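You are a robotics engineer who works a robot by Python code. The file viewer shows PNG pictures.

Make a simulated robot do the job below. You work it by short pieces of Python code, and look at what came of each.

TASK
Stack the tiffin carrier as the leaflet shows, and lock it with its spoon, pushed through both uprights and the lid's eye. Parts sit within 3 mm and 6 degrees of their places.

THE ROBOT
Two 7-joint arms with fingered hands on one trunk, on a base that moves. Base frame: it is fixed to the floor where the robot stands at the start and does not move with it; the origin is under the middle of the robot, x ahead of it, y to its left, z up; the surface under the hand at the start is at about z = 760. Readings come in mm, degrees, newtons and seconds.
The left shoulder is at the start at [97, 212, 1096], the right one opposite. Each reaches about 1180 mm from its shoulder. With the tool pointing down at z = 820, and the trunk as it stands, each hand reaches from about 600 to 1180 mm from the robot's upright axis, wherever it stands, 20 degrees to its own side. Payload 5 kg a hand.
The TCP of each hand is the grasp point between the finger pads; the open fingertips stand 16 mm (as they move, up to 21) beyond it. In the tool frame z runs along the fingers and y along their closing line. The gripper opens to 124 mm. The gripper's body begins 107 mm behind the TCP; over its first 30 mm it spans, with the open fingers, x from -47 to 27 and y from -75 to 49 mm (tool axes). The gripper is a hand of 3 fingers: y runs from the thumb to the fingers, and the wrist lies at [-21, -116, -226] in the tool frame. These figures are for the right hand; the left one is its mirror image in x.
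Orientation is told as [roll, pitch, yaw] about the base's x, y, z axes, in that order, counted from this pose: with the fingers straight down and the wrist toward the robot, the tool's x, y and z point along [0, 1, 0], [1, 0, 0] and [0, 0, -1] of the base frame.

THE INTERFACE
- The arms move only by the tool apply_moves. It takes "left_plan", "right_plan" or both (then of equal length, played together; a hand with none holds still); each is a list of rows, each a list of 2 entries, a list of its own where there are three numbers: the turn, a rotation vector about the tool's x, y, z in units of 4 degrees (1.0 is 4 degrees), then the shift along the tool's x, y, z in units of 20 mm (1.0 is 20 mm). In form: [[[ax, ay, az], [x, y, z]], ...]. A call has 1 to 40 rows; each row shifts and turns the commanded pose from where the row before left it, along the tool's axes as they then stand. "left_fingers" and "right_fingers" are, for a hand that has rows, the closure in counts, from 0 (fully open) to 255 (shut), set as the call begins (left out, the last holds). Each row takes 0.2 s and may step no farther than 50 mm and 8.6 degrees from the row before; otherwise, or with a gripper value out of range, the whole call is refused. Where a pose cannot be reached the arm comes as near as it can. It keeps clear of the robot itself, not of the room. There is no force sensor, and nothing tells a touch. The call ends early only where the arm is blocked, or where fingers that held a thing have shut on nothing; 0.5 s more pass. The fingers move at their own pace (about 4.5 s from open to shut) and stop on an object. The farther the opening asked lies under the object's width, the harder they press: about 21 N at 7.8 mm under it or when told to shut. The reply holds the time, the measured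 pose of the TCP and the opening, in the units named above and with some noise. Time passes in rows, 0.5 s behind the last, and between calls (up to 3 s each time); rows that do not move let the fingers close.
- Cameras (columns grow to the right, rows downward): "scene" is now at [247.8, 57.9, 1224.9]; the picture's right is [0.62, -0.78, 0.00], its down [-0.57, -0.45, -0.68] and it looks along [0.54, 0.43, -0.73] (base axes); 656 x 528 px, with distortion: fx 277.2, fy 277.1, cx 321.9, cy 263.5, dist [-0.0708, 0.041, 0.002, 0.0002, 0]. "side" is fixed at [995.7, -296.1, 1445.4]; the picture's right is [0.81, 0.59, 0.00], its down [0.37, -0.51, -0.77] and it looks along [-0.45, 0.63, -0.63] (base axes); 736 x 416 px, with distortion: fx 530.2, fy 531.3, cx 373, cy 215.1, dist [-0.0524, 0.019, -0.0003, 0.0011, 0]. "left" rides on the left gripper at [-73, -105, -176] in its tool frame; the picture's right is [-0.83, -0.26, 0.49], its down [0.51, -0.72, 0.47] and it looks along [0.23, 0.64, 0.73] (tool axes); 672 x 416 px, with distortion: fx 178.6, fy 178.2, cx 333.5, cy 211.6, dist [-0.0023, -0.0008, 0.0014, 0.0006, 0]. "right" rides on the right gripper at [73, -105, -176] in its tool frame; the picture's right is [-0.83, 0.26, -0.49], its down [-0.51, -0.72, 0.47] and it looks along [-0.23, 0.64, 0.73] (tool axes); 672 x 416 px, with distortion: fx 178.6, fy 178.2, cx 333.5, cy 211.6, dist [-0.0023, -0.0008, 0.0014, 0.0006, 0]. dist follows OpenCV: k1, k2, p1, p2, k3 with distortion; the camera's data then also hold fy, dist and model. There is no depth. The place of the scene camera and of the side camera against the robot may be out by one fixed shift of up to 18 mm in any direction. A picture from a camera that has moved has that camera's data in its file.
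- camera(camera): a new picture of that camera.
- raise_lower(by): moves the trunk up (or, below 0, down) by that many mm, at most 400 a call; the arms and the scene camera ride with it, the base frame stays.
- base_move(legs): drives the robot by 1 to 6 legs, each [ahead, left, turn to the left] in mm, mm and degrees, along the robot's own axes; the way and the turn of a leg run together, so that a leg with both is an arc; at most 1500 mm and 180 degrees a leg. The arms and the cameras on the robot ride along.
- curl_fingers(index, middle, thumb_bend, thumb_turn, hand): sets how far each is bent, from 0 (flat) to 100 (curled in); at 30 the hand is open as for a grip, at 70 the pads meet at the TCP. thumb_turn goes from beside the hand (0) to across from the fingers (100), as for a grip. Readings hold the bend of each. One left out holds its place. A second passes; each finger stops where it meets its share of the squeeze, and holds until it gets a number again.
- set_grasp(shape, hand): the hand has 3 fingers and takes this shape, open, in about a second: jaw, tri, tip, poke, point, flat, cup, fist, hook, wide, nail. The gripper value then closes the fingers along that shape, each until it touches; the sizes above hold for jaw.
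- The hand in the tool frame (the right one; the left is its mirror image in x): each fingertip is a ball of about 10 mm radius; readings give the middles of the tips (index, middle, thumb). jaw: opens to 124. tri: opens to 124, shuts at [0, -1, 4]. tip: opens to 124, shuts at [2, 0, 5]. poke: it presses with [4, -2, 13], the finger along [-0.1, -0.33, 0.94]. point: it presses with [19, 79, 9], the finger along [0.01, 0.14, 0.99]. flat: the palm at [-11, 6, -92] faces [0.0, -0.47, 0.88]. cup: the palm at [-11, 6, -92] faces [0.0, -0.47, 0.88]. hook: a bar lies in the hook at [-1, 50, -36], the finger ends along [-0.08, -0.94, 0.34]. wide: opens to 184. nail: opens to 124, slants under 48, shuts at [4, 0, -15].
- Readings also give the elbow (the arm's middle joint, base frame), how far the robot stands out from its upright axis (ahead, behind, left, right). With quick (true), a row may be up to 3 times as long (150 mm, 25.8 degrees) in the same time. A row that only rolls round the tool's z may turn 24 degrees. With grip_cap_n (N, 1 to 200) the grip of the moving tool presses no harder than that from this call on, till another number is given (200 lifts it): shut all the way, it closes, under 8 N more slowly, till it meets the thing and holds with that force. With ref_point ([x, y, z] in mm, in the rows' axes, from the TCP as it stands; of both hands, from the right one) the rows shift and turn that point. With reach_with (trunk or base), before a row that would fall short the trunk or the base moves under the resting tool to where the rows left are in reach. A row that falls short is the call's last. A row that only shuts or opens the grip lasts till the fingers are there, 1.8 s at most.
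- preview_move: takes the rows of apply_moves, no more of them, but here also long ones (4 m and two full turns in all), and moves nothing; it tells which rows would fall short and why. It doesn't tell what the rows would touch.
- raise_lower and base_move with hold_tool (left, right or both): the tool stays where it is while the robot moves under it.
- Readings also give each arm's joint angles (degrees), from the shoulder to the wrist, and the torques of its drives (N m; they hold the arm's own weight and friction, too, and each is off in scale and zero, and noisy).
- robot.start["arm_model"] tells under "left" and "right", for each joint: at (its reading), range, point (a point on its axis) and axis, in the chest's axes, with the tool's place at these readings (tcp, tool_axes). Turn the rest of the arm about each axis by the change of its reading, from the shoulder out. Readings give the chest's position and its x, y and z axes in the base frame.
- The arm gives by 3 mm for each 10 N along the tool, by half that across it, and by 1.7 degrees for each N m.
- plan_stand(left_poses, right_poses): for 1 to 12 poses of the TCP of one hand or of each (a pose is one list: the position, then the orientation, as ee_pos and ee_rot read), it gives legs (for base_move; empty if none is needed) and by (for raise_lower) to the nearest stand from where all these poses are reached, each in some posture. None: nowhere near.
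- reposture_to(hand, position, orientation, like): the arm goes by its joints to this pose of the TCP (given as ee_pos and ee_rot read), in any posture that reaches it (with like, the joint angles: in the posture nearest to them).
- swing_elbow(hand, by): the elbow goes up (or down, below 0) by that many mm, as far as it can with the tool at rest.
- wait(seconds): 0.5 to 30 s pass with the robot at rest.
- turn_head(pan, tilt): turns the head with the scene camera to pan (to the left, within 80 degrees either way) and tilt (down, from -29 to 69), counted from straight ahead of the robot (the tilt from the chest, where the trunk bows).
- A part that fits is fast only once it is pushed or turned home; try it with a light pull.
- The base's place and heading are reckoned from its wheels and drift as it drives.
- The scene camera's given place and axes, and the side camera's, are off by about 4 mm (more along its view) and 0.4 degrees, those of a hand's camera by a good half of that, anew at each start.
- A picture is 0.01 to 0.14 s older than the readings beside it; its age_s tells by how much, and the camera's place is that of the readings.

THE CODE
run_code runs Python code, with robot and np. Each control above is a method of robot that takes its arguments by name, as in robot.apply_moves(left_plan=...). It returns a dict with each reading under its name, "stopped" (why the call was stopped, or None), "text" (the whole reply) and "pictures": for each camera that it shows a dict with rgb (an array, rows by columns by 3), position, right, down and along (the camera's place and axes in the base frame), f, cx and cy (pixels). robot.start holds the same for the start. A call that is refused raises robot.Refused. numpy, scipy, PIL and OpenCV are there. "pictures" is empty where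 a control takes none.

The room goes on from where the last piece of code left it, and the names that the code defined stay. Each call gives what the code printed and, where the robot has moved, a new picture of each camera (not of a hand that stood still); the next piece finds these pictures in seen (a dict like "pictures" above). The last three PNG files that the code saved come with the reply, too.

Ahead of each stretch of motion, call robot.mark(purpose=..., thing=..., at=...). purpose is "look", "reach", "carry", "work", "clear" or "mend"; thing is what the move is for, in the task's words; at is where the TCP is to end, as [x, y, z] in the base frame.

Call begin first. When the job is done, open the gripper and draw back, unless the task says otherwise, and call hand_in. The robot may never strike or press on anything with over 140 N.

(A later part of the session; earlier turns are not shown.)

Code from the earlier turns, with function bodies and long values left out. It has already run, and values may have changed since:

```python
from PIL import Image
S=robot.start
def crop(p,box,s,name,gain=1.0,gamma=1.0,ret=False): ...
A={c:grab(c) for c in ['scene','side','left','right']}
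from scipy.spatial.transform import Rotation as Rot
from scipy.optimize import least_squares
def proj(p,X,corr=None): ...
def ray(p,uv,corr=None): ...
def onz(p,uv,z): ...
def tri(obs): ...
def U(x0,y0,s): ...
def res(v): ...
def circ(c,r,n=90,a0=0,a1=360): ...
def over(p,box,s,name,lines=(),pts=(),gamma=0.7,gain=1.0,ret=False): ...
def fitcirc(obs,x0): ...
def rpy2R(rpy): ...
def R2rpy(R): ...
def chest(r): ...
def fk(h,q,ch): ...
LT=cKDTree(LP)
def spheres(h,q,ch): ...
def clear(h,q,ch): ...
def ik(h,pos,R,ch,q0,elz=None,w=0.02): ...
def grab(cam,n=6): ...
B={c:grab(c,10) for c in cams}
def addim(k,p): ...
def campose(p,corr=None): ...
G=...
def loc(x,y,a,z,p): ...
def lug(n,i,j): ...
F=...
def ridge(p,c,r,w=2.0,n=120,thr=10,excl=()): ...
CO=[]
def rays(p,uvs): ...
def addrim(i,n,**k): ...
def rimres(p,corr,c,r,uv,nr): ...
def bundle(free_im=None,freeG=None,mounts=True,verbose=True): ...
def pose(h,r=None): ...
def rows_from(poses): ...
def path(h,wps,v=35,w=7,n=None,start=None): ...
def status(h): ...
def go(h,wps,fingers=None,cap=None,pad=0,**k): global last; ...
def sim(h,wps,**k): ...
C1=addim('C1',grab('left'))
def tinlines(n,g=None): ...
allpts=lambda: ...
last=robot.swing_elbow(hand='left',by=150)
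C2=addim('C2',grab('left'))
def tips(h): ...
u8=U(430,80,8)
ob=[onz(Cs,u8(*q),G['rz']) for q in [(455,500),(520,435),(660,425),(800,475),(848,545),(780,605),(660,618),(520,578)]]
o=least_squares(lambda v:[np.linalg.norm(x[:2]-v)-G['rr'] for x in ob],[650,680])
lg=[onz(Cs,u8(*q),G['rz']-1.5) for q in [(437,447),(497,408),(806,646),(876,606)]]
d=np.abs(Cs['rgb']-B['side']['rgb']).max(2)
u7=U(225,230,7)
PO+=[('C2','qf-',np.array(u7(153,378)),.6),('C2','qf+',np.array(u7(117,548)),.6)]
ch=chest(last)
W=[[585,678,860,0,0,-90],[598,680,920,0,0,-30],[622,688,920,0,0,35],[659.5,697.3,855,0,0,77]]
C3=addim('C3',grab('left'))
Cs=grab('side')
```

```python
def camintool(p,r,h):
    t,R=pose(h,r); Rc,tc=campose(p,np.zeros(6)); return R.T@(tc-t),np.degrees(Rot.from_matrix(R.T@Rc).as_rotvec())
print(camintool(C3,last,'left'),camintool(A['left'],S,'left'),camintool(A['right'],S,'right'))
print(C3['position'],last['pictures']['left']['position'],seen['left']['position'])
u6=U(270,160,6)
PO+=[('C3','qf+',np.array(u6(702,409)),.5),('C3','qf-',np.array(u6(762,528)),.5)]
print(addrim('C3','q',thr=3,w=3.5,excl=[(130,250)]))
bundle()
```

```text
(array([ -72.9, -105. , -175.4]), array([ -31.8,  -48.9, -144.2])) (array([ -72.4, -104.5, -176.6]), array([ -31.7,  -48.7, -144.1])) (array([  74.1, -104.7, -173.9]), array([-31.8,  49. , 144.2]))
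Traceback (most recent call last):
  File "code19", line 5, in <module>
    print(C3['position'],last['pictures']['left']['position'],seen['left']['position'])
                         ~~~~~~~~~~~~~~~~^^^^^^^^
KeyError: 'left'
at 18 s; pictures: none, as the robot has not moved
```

```python
print(C3['position'],seen['left']['position'],C3['along'].tolist(),seen['left']['along'].tolist())
u6=U(270,160,6)
PO+=[('C3','qf+',np.array(u6(702,409)),.5),('C3','qf-',np.array(u6(762,528)),.5)]
print(addrim('C3','q',thr=3,w=3.5,excl=[(130,250)]))
bundle()
```

```text
[ 707.1  579.  1030.9] [ 707.1  579.  1030.9] [-0.0836, 0.6724, -0.7354000000000002] [-0.0836, 0.6724, -0.7354]
55
{'bx': 505.8, 'by': 143.5, 'ba': 118.6, 'bz': 817.5, 'rr': 53.7, 'ud': 58.6, 'uz': 937.5, 'sz': 918.5, 'la': 66.3, 'lb': 14.5, 'ldz': 1.5, 'gx': 773.9, 'gy': 217.6, 'ga': 89.7, 'gz': 800.9, 'rx': 589.6, 'ry': 674.9, 'ra': -18.1, 'rz': 819.0, 'lx': 684.2, 'ly': 489.1, 'lya': 1.8, 'lz': 773.3, 'stx': 677.8, 'sty': 38.5, 'stz': 783.9, 'sbx': 508.5, 'sby': -30.9, 'cx': 583.0, 'cy': 292.7, 'cz': 764.8, 'qx': 657.6, 'qy': 696.8, 'qa': -15.5, 'qz': 818.9}
scene [9.32, -8.46, -1.48, 0.04, 0.15, 0.07]
side [7.41, 0.84, -5.07, 0.11, -0.23, 0.1]
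left [-0.06, -0.13, 2.04, -0.03, 0.07, -0.17]
right [0.64, 0.72, -2.35, 0.03, -0.01, 0.05]
Ascene [0.23, 0.11, -0.14, 0.03, -0.03, 0.01]
Aleft [0.21, 0.03, 0.06, -0.0, -0.02, -0.07]
Aright [-0.04, -0.07, -0.33, 0.02, -0.03, 0.11]
Bscene [-0.18, -0.14, 0.13, -0.02, 0.04, -0.01]
Bleft [0.36, 0.09, 0.15, -0.01, 0.09, 0.02]
Bright [0.16, 0.21, -0.01, -0.01, 0.02, -0.08]
C1 [0.18, 0.09, 0.03, -0.02, 0.02, -0.01]
C2 [-0.47, 0.1, -0.03, -0.01, -0.04, 0.01]
C3 [-0.32, -0.36, 0.09, 0.03, -0.02, -0.01]
big [('Aleft', 'g-n', [-0.1, -0.9])]
rims [('Ascene', 'b', 107, 0.2), ('Ascene', 'g', 75, 0.17), ('Aright', 'b', 67, 0.22), ('Aright', 'g', 49, 0.14), ('Aleft', 'g', 80, 0.18), ('Bside', 'b', 101, 0.17), ('Bside', 'g', 110, 0.16), ('Bside', 'r', 114, 0.18), ('Bleft', 'b', 77, 0.16), ('Bleft', 'g', 41, 0.12), ('Bleft', 'r', 77, 0.23), ('Bright', 'b', 56, 0.15), ('Bright', 'g', 46, 0.24), ('Bscene', 'b', 97, 0.19), ('Bscene', 'g', 47, 0.21), ('C1', 'r', 58, 0.13), ('C2s', 'q', 114, 0.21), ('C2', 'q', 57, 0.4), ('C3', 'q', 55, 0.7)]
at 18 s; pictures: none, as the robot has not moved
```

```python
robot.mark(purpose="reach",thing="red tin",at=[659.5,696,807])
go('left',[[659.5,696,807,0,0,77]],v=12)
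C4=addim('C4',grab('left')); Cs=grab('side')
over(C4,(270,160,450,350),6,'a.png',lines=tinlines('q'),pts=allpts())
```

```text
stopped: None | t 20.0
left [659.5, 695.7, 806.9] [-0.1, -0.1, 76.9] w 123.6 [[-9.4, 70.7, 4.7], [15.5, 71.1, 5.0], [-0.3, -72.0, 2.1]] q [81.5, 62.3, -108.7, 72.3, 49.1, -61.2, 111.5] tq [29.28, 8.94, 12.1, -5.39, -1.08, -0.55, 0.61] el [248.8, 620.0, 1286.6] chest [-6.7, 1.0, 1374.0] clear [41.3 30.4]
at 20 s; pictures: scene, left, side, a.png
```

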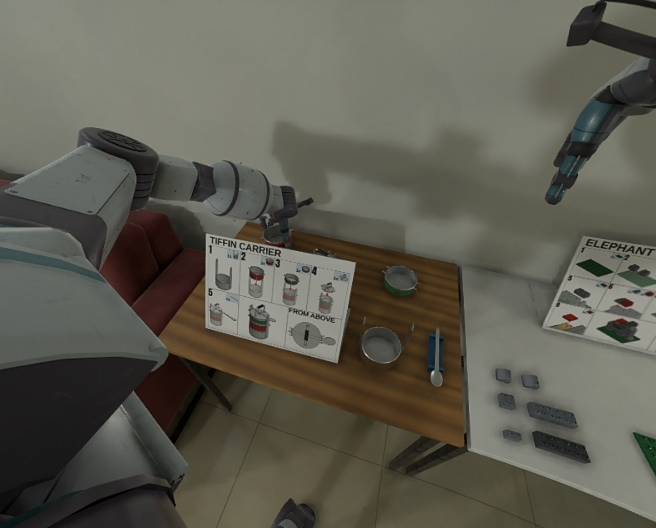

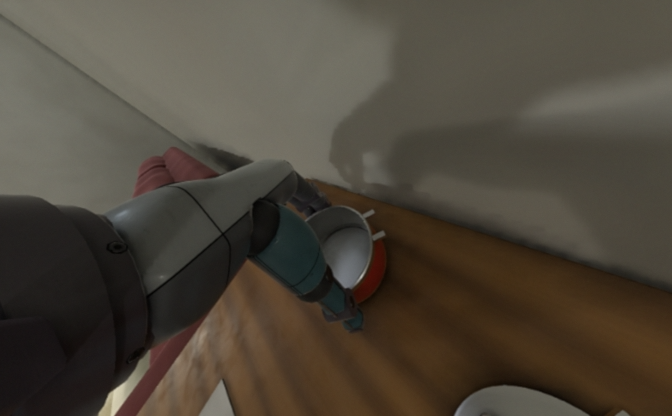

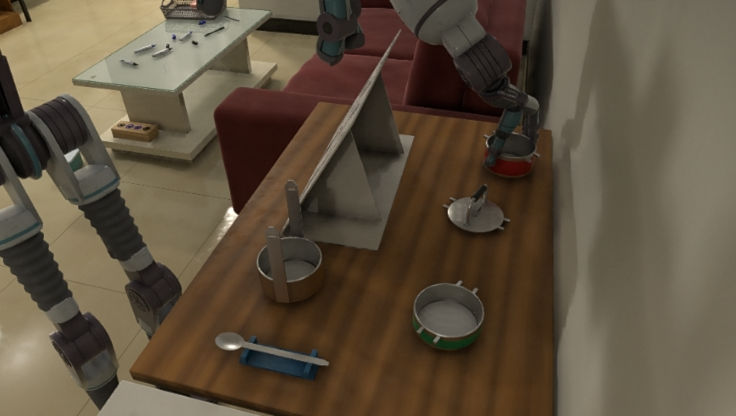

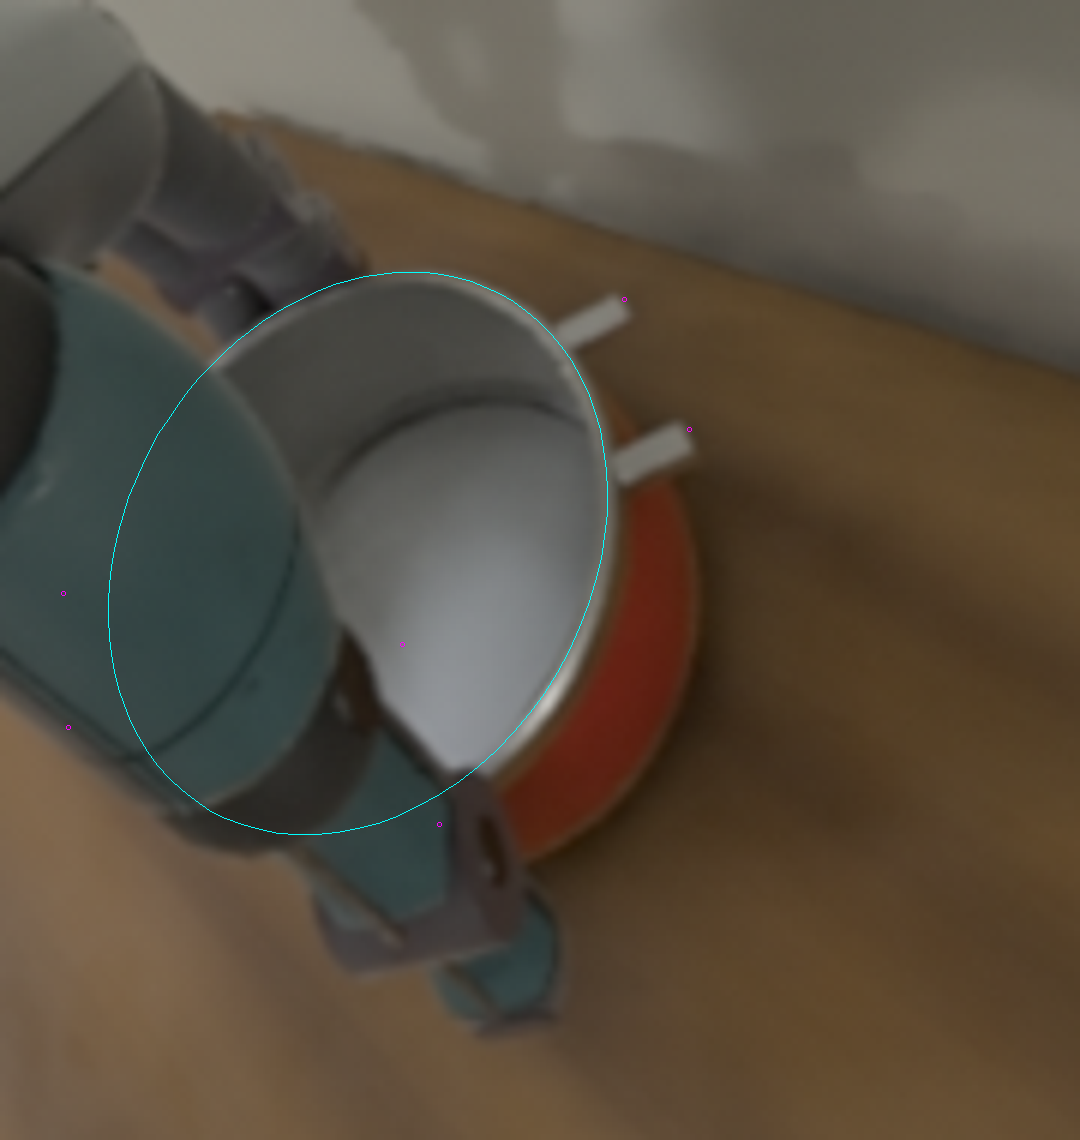

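```python
Z=[[0,0,0],[0,0,0]]
def grip(h,f,cap=None,n=1):
    global last
    a={h+'_plan':[Z]*n,h+'_fingers':f}
    if cap: a['grip_cap_n']=cap
    last=robot.apply_moves(**a); status(h)
grip('left',255,cap=14)
C5=grab('left'); Cs=grab('side')
over(C5,(270,160,450,350),6,'a.png',lines=tinlines('q'),pts=allpts())
over(Cs,(450,70,560,190),7,'b.png',lines=tinlines('q'),pts=tips('left'))
```

```text
stopped: None | t 21.4
left [659.2, 695.9, 806.5] [-0.1, -0.1, 76.9] w 105.0 [[-9.2, 61.6, 4.4], [16.3, 62.2, 5.9], [-0.2, -62.0, 4.4]] q [81.5, 62.3, -108.7, 72.4, 49.1, -61.2, 111.5] tq [30.18, 8.8, 11.84, -5.86, -1.09, -0.76, 0.48] el [248.5, 620.1, 1280.9] chest [-6.5, 1.1, 1374.0] clear [41.1 30.6]
at 21 s; pictures: scene, left, side, a.png, b.png
```

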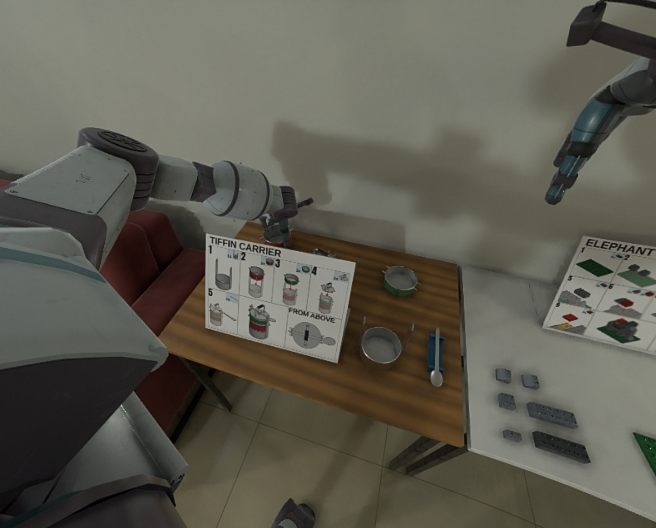

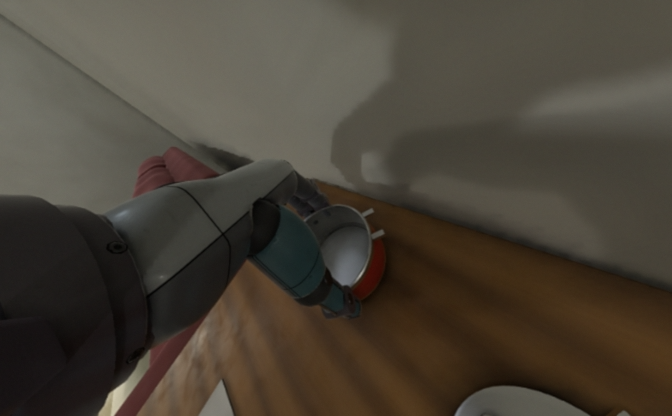

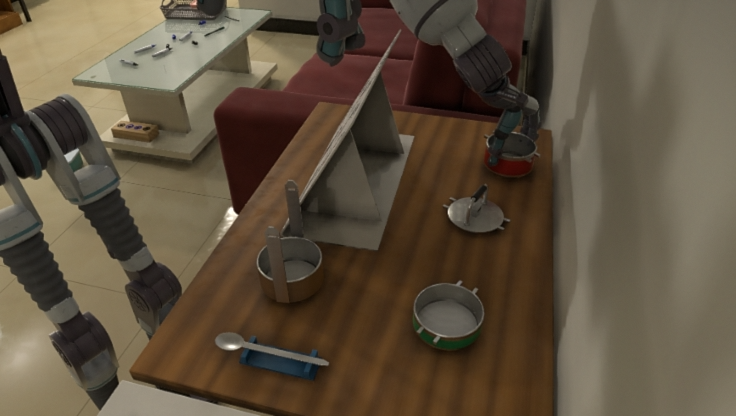

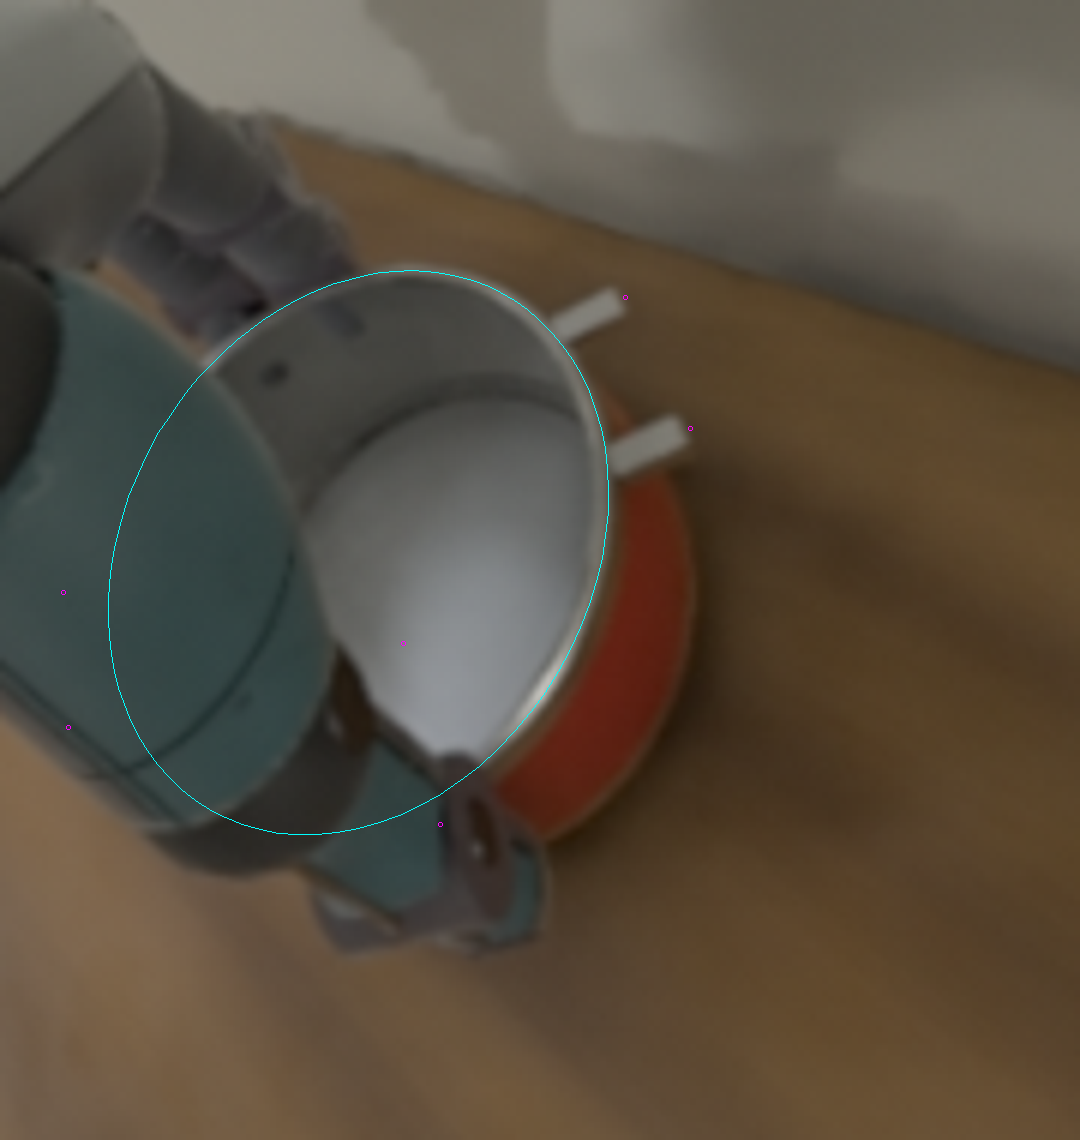

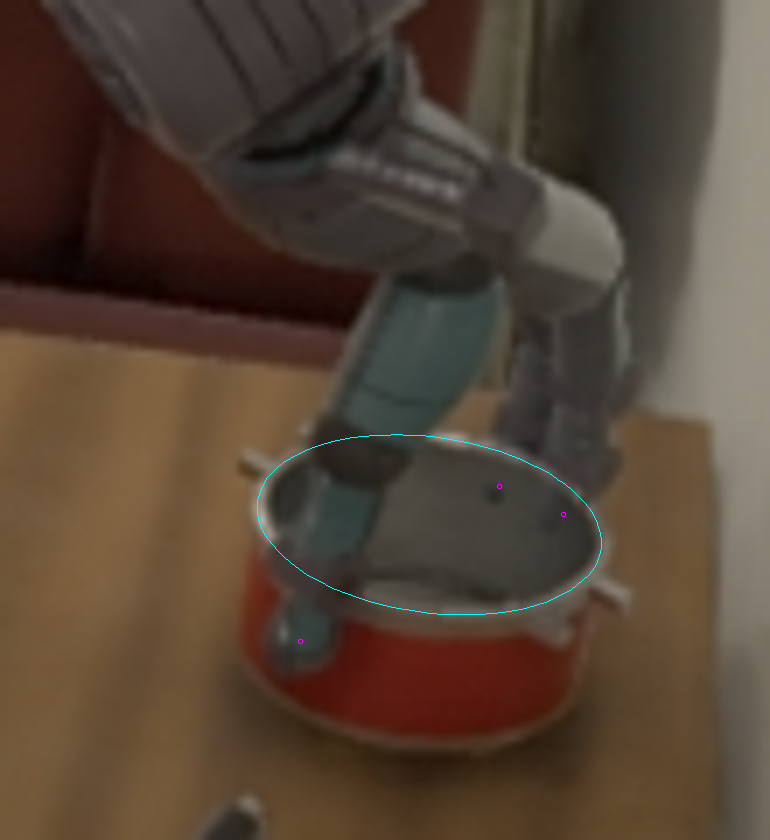

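```python
W=[[660,694,870,0,0,77],[690,470,1020,0,0,60],[655,235,1035,0,0,42],[530,150,1020,0,0,32],[505.7,141.1,997,0,0,31.1]]
ps=path('left',W); q=np.array(last['left_joint angles']); ch=chest(last); m=[]
for p,R in ps[1:]:
    q,e=ik('left',p,R,ch,q); m.append([e,*clear('left',q,ch),LT.query(p)[0]-70])
m=np.array(m); print(len(ps),m.max(0),m.min(0),q)
assert m[:,0].max()<1 and m[:,1:].min()>20
robot.mark(purpose="carry",thing="red tin",at=[505.7,141.1,858])
go('left',W)
C6=grab('left'); Cs=grab('side'); Cc=grab('scene')
crop(C6,(270,160,490,380),5,'a.png',gamma=.7)
over(Cs,(215,120,345,310),6,'b.png',lines=tinlines('b'),pts=allpts()+tips('left'))
over(Cc,(330,240,450,380),8,'c.png',lines=tinlines('b'),pts=allpts()+tips('left'))
```

```text
26 [  0.  163.  344.3 263.5] [ 0.  48.9 31.9 41.2] [  93.5   45.5 -107.   134.2   41.3  -98.5  123.3]
stopped: None | t 26.9
left [506.7, 143.0, 994.1] [0.1, -0.1, 31.2] w 106.2 [[-9.2, 61.6, 4.4], [15.5, 60.6, 4.4], [-0.2, -62.0, 4.4]] q [93.8, 45.3, -108.2, 133.8, 40.8, -97.7, 123.7] tq [29.12, -0.31, 13.08, 0.8, -1.22, -0.91, 0.41] el [368.6, 527.3, 1327.9] chest [-9.1, -0.7, 1374.6] clear [ 71.1 344.5]
at 27 s; pictures: scene, left, side, a.png, b.png, c.png
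```

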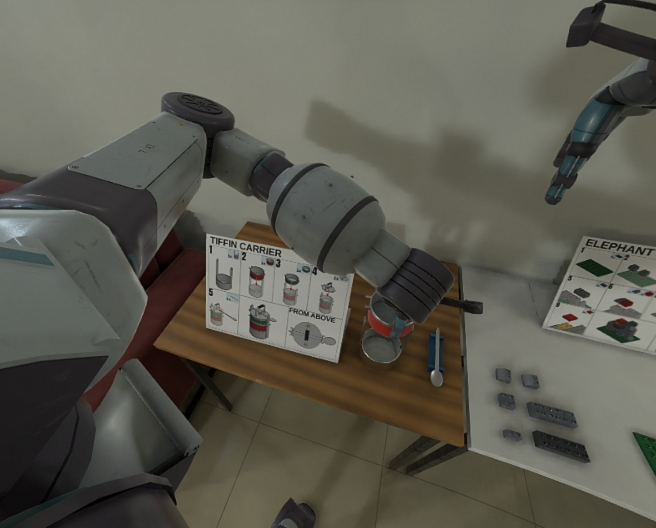

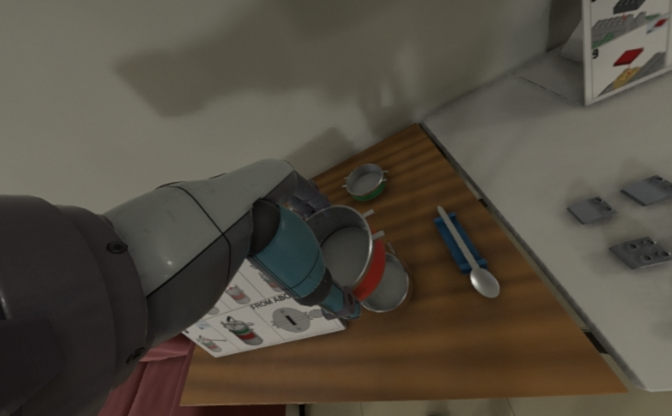

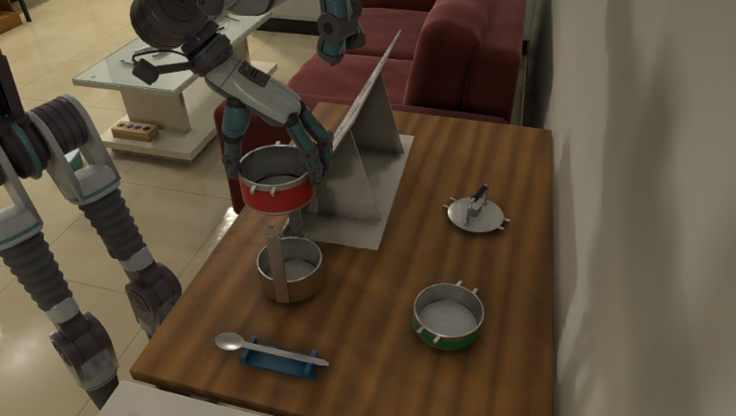

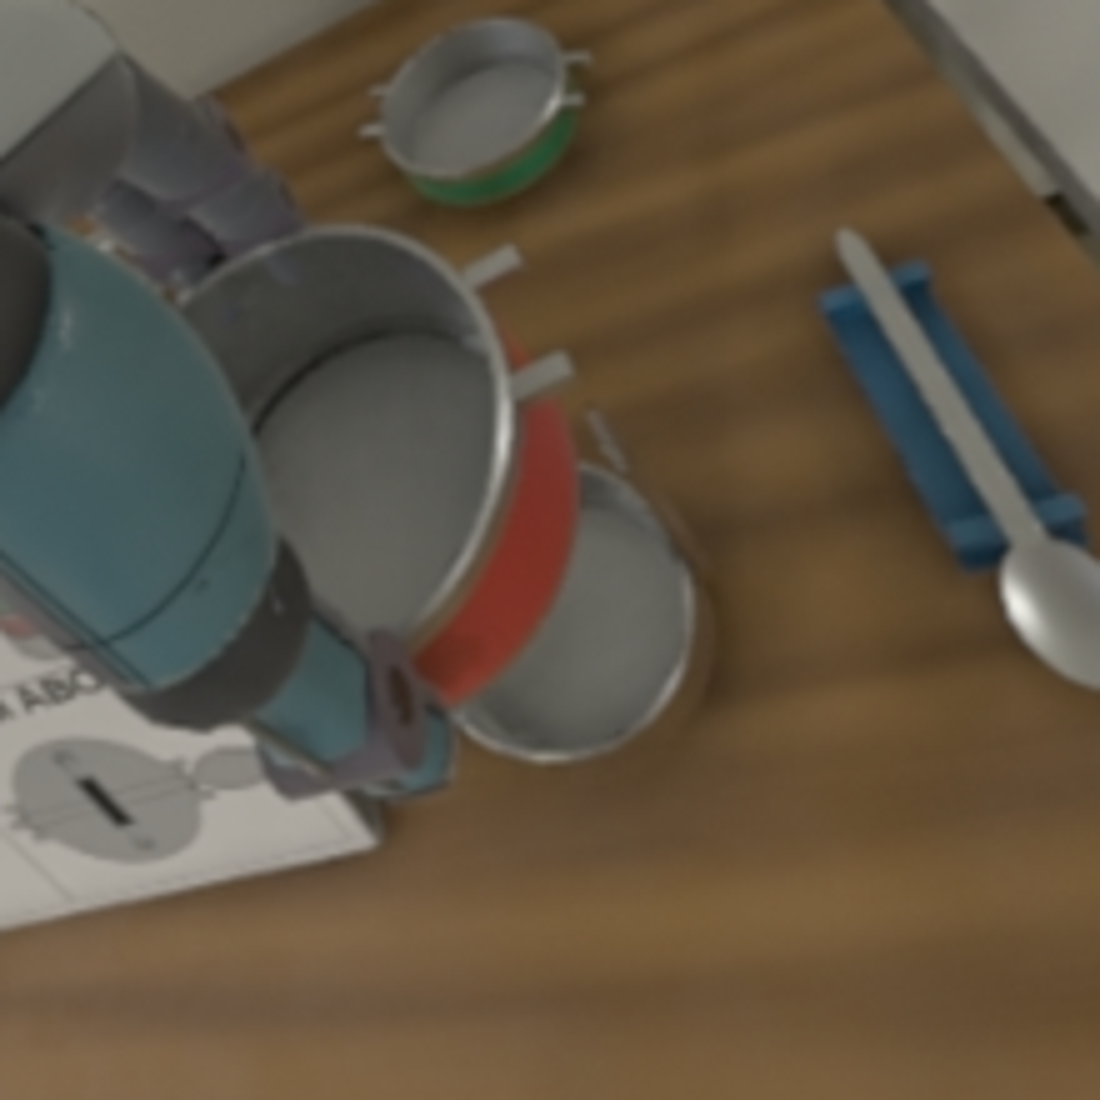

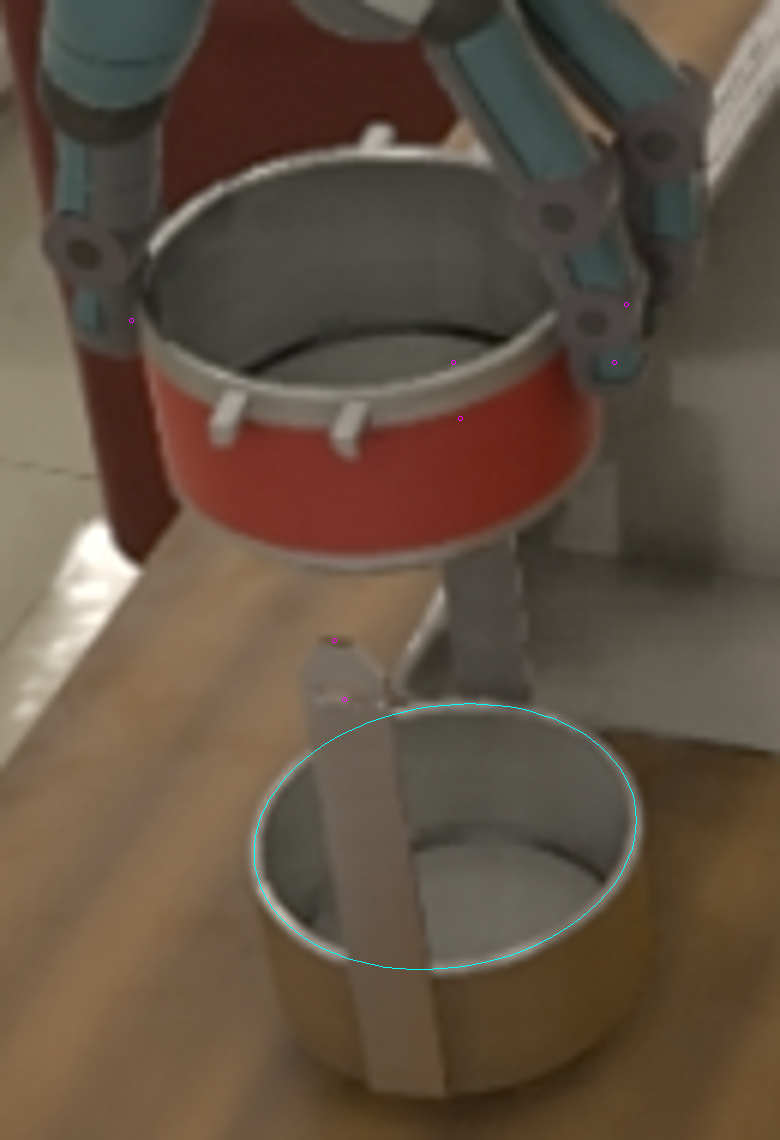

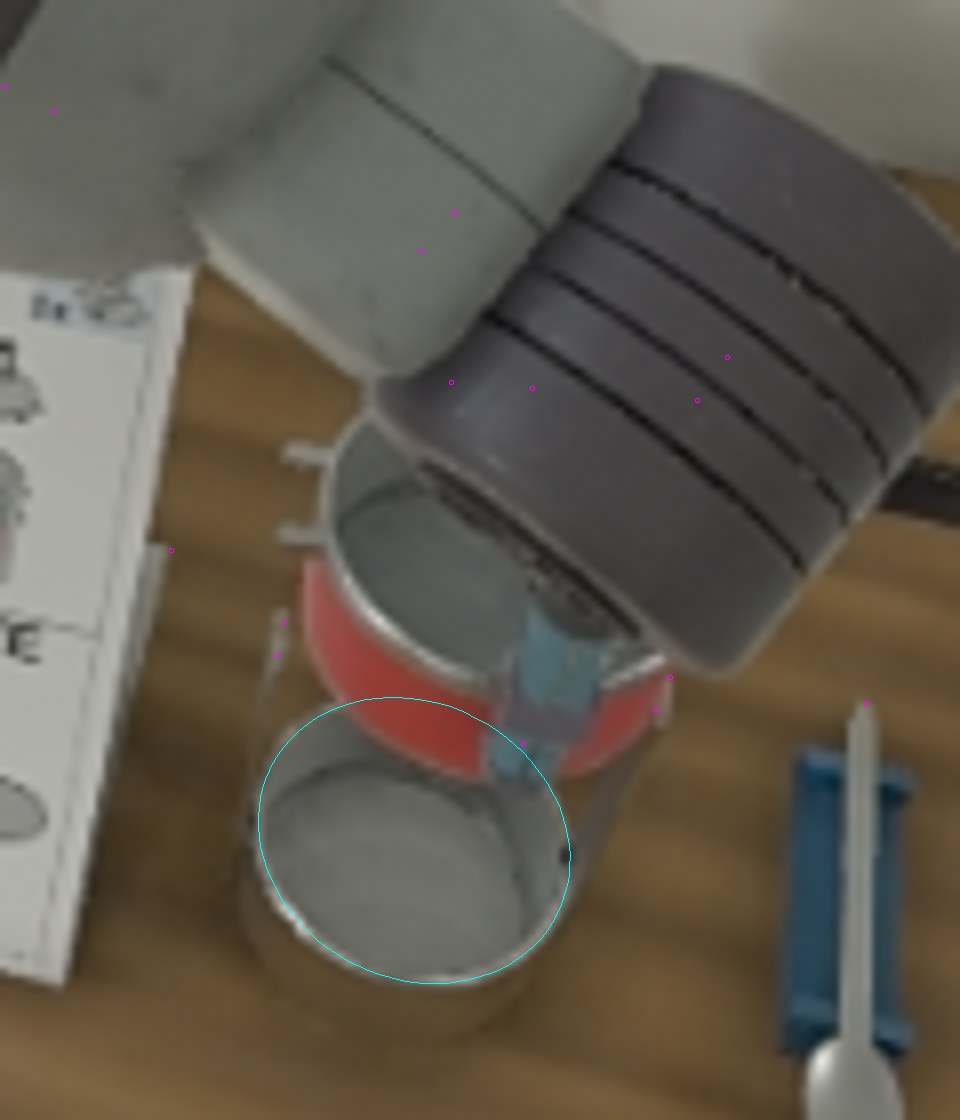

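```python
addim('C6',C6); addim('C6s',Cs); addim('C6c',Cc); Cr=addim('C6r',grab('right'))
u5=U(270,160,5); us=U(215,120,6); uc=U(330,240,8)
PO+=[('C6',k,np.array(u5(*q)),s) for k,q,s in [('g+f',(369,94),.5),('g+n',(361,133),.5),('g-f',(592,56),.5),('g-n',(585,98),.5),('stip',(842,229),.6)]]
PO+=[('C6c','stip',np.array(uc(864,701)),.6),('C4','qf+',np.array(u6(625,303)),.5),('C4','qf-',np.array(u6(689,434)),.5)]
CO[:]=[c for c in CO if c[0]!='C3']
print(addrim('C3','q',thr=4,w=1.2,excl=[(130,250)]),addrim('C6','g',thr=4),addrim('C6','b',thr=4,excl=[(330,170)]),addrim('C6c','b',thr=4,excl=[(300,130)]),addrim('C6r','g',thr=4),addrim('C6s','b',thr=5,w=1))
G.update(hx=506.,hy=145.,ha=118.6,hz=1006.)
F.update({'hRn':lug('h',-1,1),'hRf':lug('h',-1,-1),'hLn':lug('h',1,1),'hLf':lug('h',1,-1)})
PO+=[('C6','hRf',np.array(u5(518,254)),.5),('C6','hRn',np.array(u5(569,362)),.5),('C6s','hRn',np.array(us(222,426)),.5),('C6s','hRf',np.array(us(344,436)),.5),('C6s','hLn',np.array(us(381,127)),.5),
('C6c','hLf',np.array(uc(281,453)),.5),('C6c','hLn',np.array(uc(277,534)),.5)]
print(addrim('C6','h',thr=4,w=2.5,excl=[(70,200)]),addrim('C6s','h',thr=5,excl=[(345,100),(195,220)]),addrim('C6c','h',thr=5,excl=[(240,90)]))
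bundle()
over(Cr,(0,200,300,416),4,'a.png',lines=tinlines('b')+tinlines('h')+tinlines('g'),pts=allpts(),gamma=.6)
over(Cs,(215,120,345,310),6,'b.png',lines=tinlines('h'),pts=allpts())
over(C6,(270,160,510,330),6,'c.png',lines=tinlines('h')+tinlines('b')+tinlines('g'),pts=allpts())
```

```text
51 43 36 48 45 103
59 66 40
{'bx': 506.5, 'by': 143.9, 'ba': 118.7, 'bz': 817.5, 'rr': 53.6, 'ud': 58.7, 'uz': 937.2, 'sz': 918.2, 'la': 66.3, 'lb': 14.5, 'ldz': 1.5, 'gx': 774.4, 'gy': 218.1, 'ga': 89.8, 'gz': 800.9, 'rx': 589.7, 'ry': 674.9, 'ra': -18.0, 'rz': 819.6, 'lx': 684.4, 'ly': 489.3, 'lya': 1.8, 'lz': 773.7, 'stx': 678.7, 'sty': 38.9, 'stz': 784.0, 'sbx': 509.5, 'sby': -30.5, 'cx': 583.5, 'cy': 293.0, 'cz': 764.8, 'qx': 657.5, 'qy': 696.7, 'qa': -15.6, 'qz': 819.5, 'hx': 505.0, 'hy': 144.3, 'ha': 118.4, 'hz': 1006.9}
scene [10.08, -7.5, -1.34, -0.02, 0.19, -0.01]
side [8.94, 1.23, -6.68, 0.2, -0.28, 0.05]
left [-0.04, -0.23, 2.08, -0.01, 0.03, -0.17]
right [0.46, 0.28, -1.97, 0.11, -0.02, 0.07]
Ascene [0.19, 0.02, -0.27, 0.03, -0.03, 0.01]
Aleft [0.26, 0.0, 0.17, -0.02, -0.04, -0.09]
Aright [-0.12, 0.02, -0.25, -0.01, -0.04, 0.07]
Bscene [-0.17, -0.08, 0.09, -0.02, 0.02, 0.0]
Bleft [0.58, 0.19, 0.36, -0.04, 0.07, -0.01]
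Bright [0.11, 0.36, 0.03, -0.04, 0.02, -0.12]
C1 [0.15, 0.04, 0.01, -0.02, 0.01, -0.01]
C2 [-0.63, 0.1, -0.11, -0.01, -0.05, 0.02]
C3 [-0.53, -0.22, -0.03, 0.02, -0.04, -0.0]
C4 [-0.08, -0.43, 0.05, 0.04, -0.01, -0.01]
C6 [0.17, 0.24, -0.13, 0.03, 0.06, 0.05]
C6c [0.03, 0.03, 0.16, -0.02, 0.03, -0.02]
C6r [0.1, -0.32, -0.08, 0.1, 0.01, 0.06]
big [('Aleft', 'g-n', [-0.1, -0.9]), ('Bright', 'sbowl', [1.4, -0.4])]
rims [('Ascene', 'b', 107, 0.2), ('Ascene', 'g', 75, 0.17), ('Aright', 'b', 67, 0.23), ('Aright', 'g', 49, 0.14), ('Aleft', 'g', 80, 0.18), ('Bside', 'b', 101, 0.16), ('Bside', 'g', 110, 0.18), ('Bside', 'r', 114, 0.18), ('Bleft', 'b', 77, 0.16), ('Bleft', 'g', 41, 0.12), ('Bleft', 'r', 77, 0.23), ('Bright', 'b', 56, 0.15), ('Bright', 'g', 46, 0.24), ('Bscene', 'b', 97, 0.19), ('Bscene', 'g', 47, 0.2), ('C1', 'r', 58, 0.13), ('C2s', 'q', 114, 0.2), ('C2', 'q', 57, 0.4), ('C3', 'q', 51, 0.3), ('C6', 'g', 43, 0.29), ('C6', 'b', 36, 0.32), ('C6c', 'b', 48, 0.33), ('C6r', 'g', 45, 0.23), ('C6s', 'b', 103, 0.15), ('C6', 'h', 59, 0.27), ('C6s', 'h', 66, 0.38), ('C6c', 'h', 40, 0.34)]
at 27 s; pictures: a.png, b.png, c.png
```

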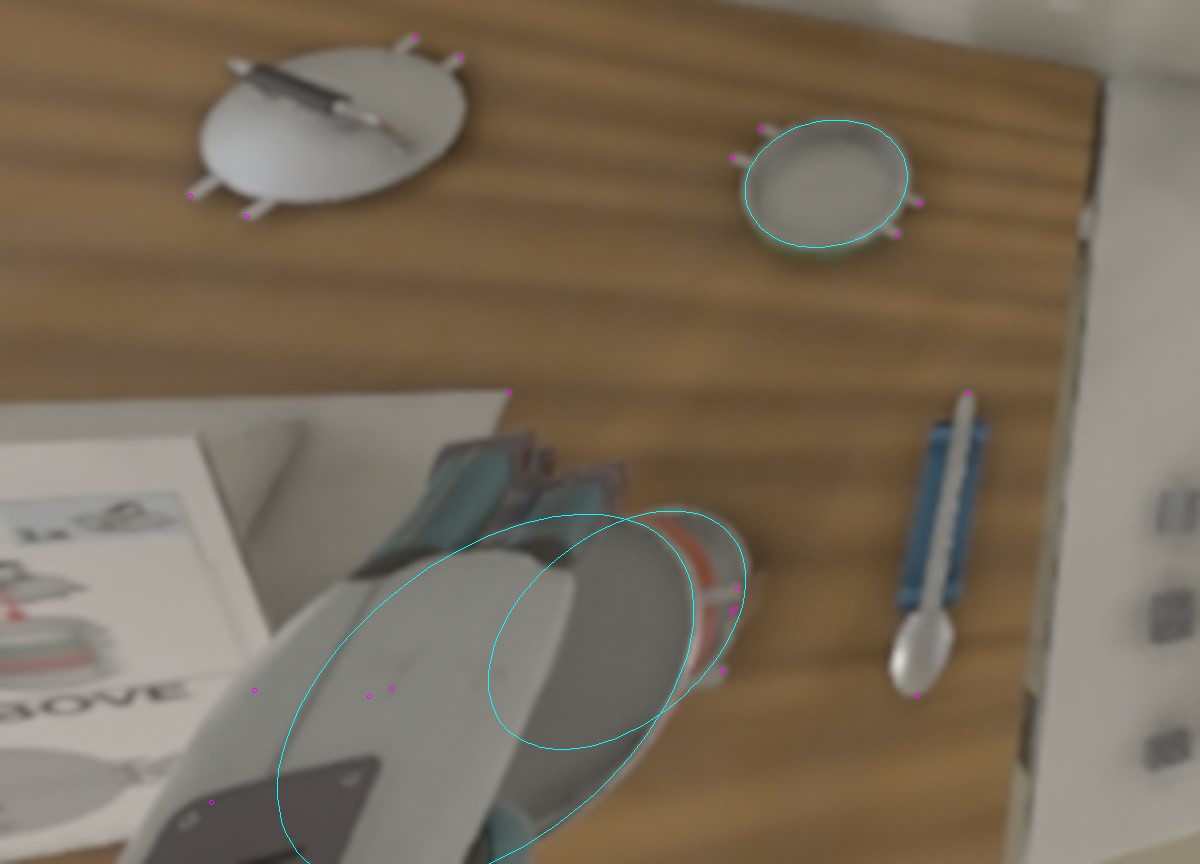

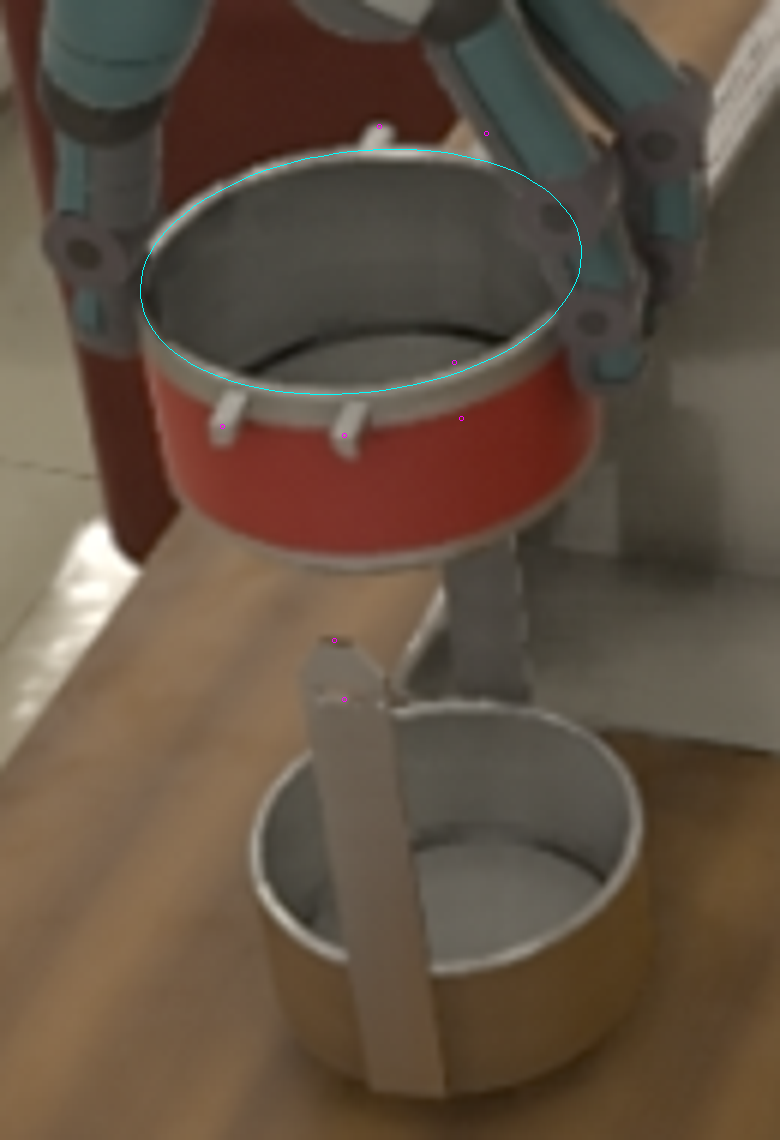

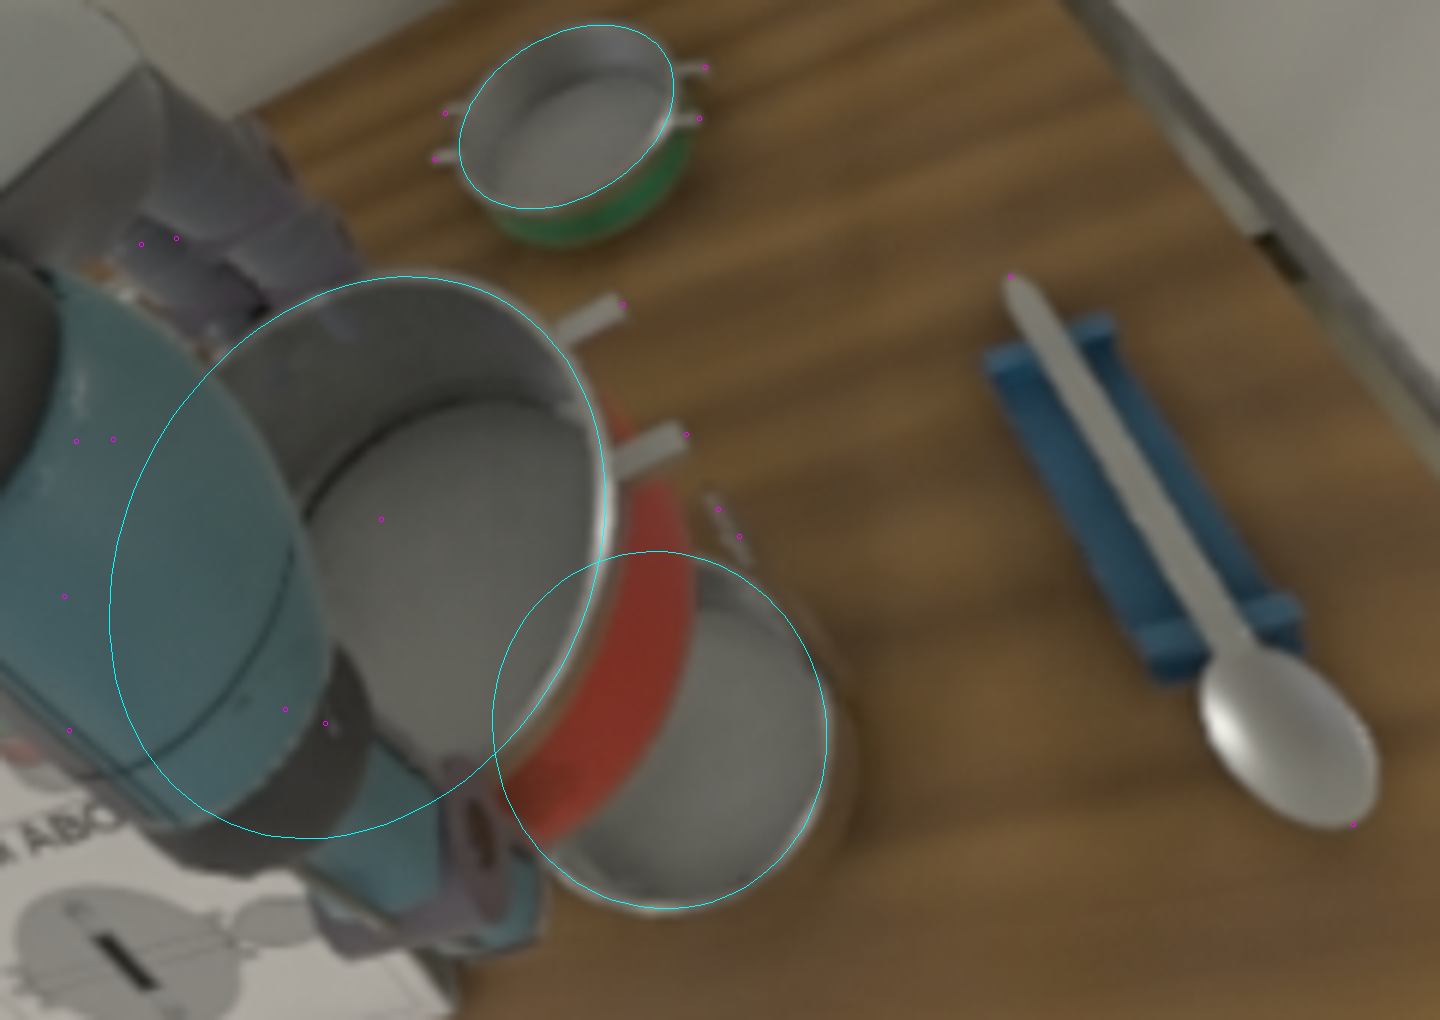

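```python
def wait(s,h):
    global last
    last=robot.wait(seconds=s); print(last['clock'],last[h+'_ee_pos'],last[h+'_ee_rot'],last['chest position'])
wait(0.5,'left'); wait(0.5,'left')
C7=grab('left'); print(C7['position']-C6['position'])
```

```text
27.4 [506.7, 143.0, 994.0] [0.1, 0.0, 31.2] [-9.0, -0.7, 1374.5]
27.9 [506.7, 143.0, 994.1] [0.1, 0.0, 31.2] [-9.1, -0.7, 1374.5]
[0.3 0.  0.1]
at 28 s; pictures: scene, side
```

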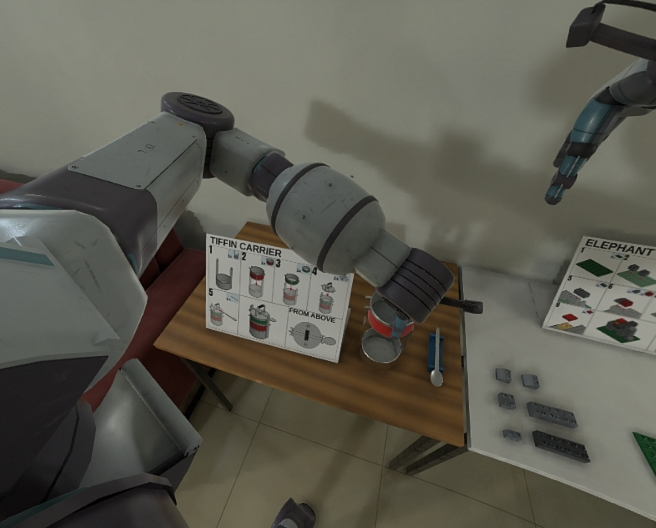

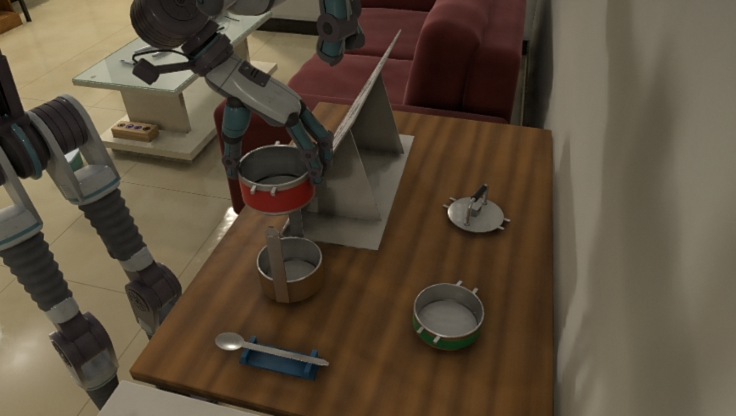

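```python
go('left',[[508.2,142.6,986,0,0,31.5],[508.2,142.6,928,0,0,31.5]],v=8)
C8=grab('left'); Cs=grab('side'); Cc=grab('scene')
def heldpred(g0,r0,r1,h,n='h'):
    p0,Ra=pose(h,r0); p1,Rb=pose(h,r1); c=p1+Rb@Ra.T@(np.array([g0[n+'x'],g0[n+'y'],g0[n+'z']])-p0)
    g=dict(g0); g.update({n+'x':c[0],n+'y':c[1],n+'z':c[2],n+'a':g0[n+'a']+r1[h+'_ee_rot'][2]-r0[h+'_ee_rot'][2]}); print('held',c,g[n+'a']); return g
r0={'left_ee_pos':[506.7,143.0,994.1],'left_ee_rot':[0.1,-0.05,31.2]}
g=heldpred(G,r0,last,'left'); hp=lambda g:[F[k](g) for k in F if k[0] in 'hu']
over(Cs,(235,150,345,310),7,'a.png',lines=tinlines('h',g)+tinlines('b'),pts=hp(g))
over(C8,(290,185,440,335),7,'b.png',lines=tinlines('h',g)+tinlines('b'),pts=hp(g))
over(Cc,(340,280,440,380),9,'c.png',pts=hp(g))
```

```text
stopped: None | t 30.4
left [508.3, 140.5, 928.6] [0.1, 0.0, 31.2] w 106.3 [[-9.2, 61.6, 4.4], [15.5, 60.6, 4.4], [0.1, -62.5, 4.4]] q [89.1, 43.5, -112.1, 129.5, 34.5, -94.3, 125.7] tq [29.07, 1.05, 11.7, 2.22, -1.34, -1.05, 0.45] el [372.4, 517.5, 1298.1] chest [-9.2, -0.7, 1374.6] clear [ 72.9 342.9]
held [506.6 141.8 941.4] 118.37321435164328
at 30 s; pictures: scene, left, side, a.png, b.png, c.png
```

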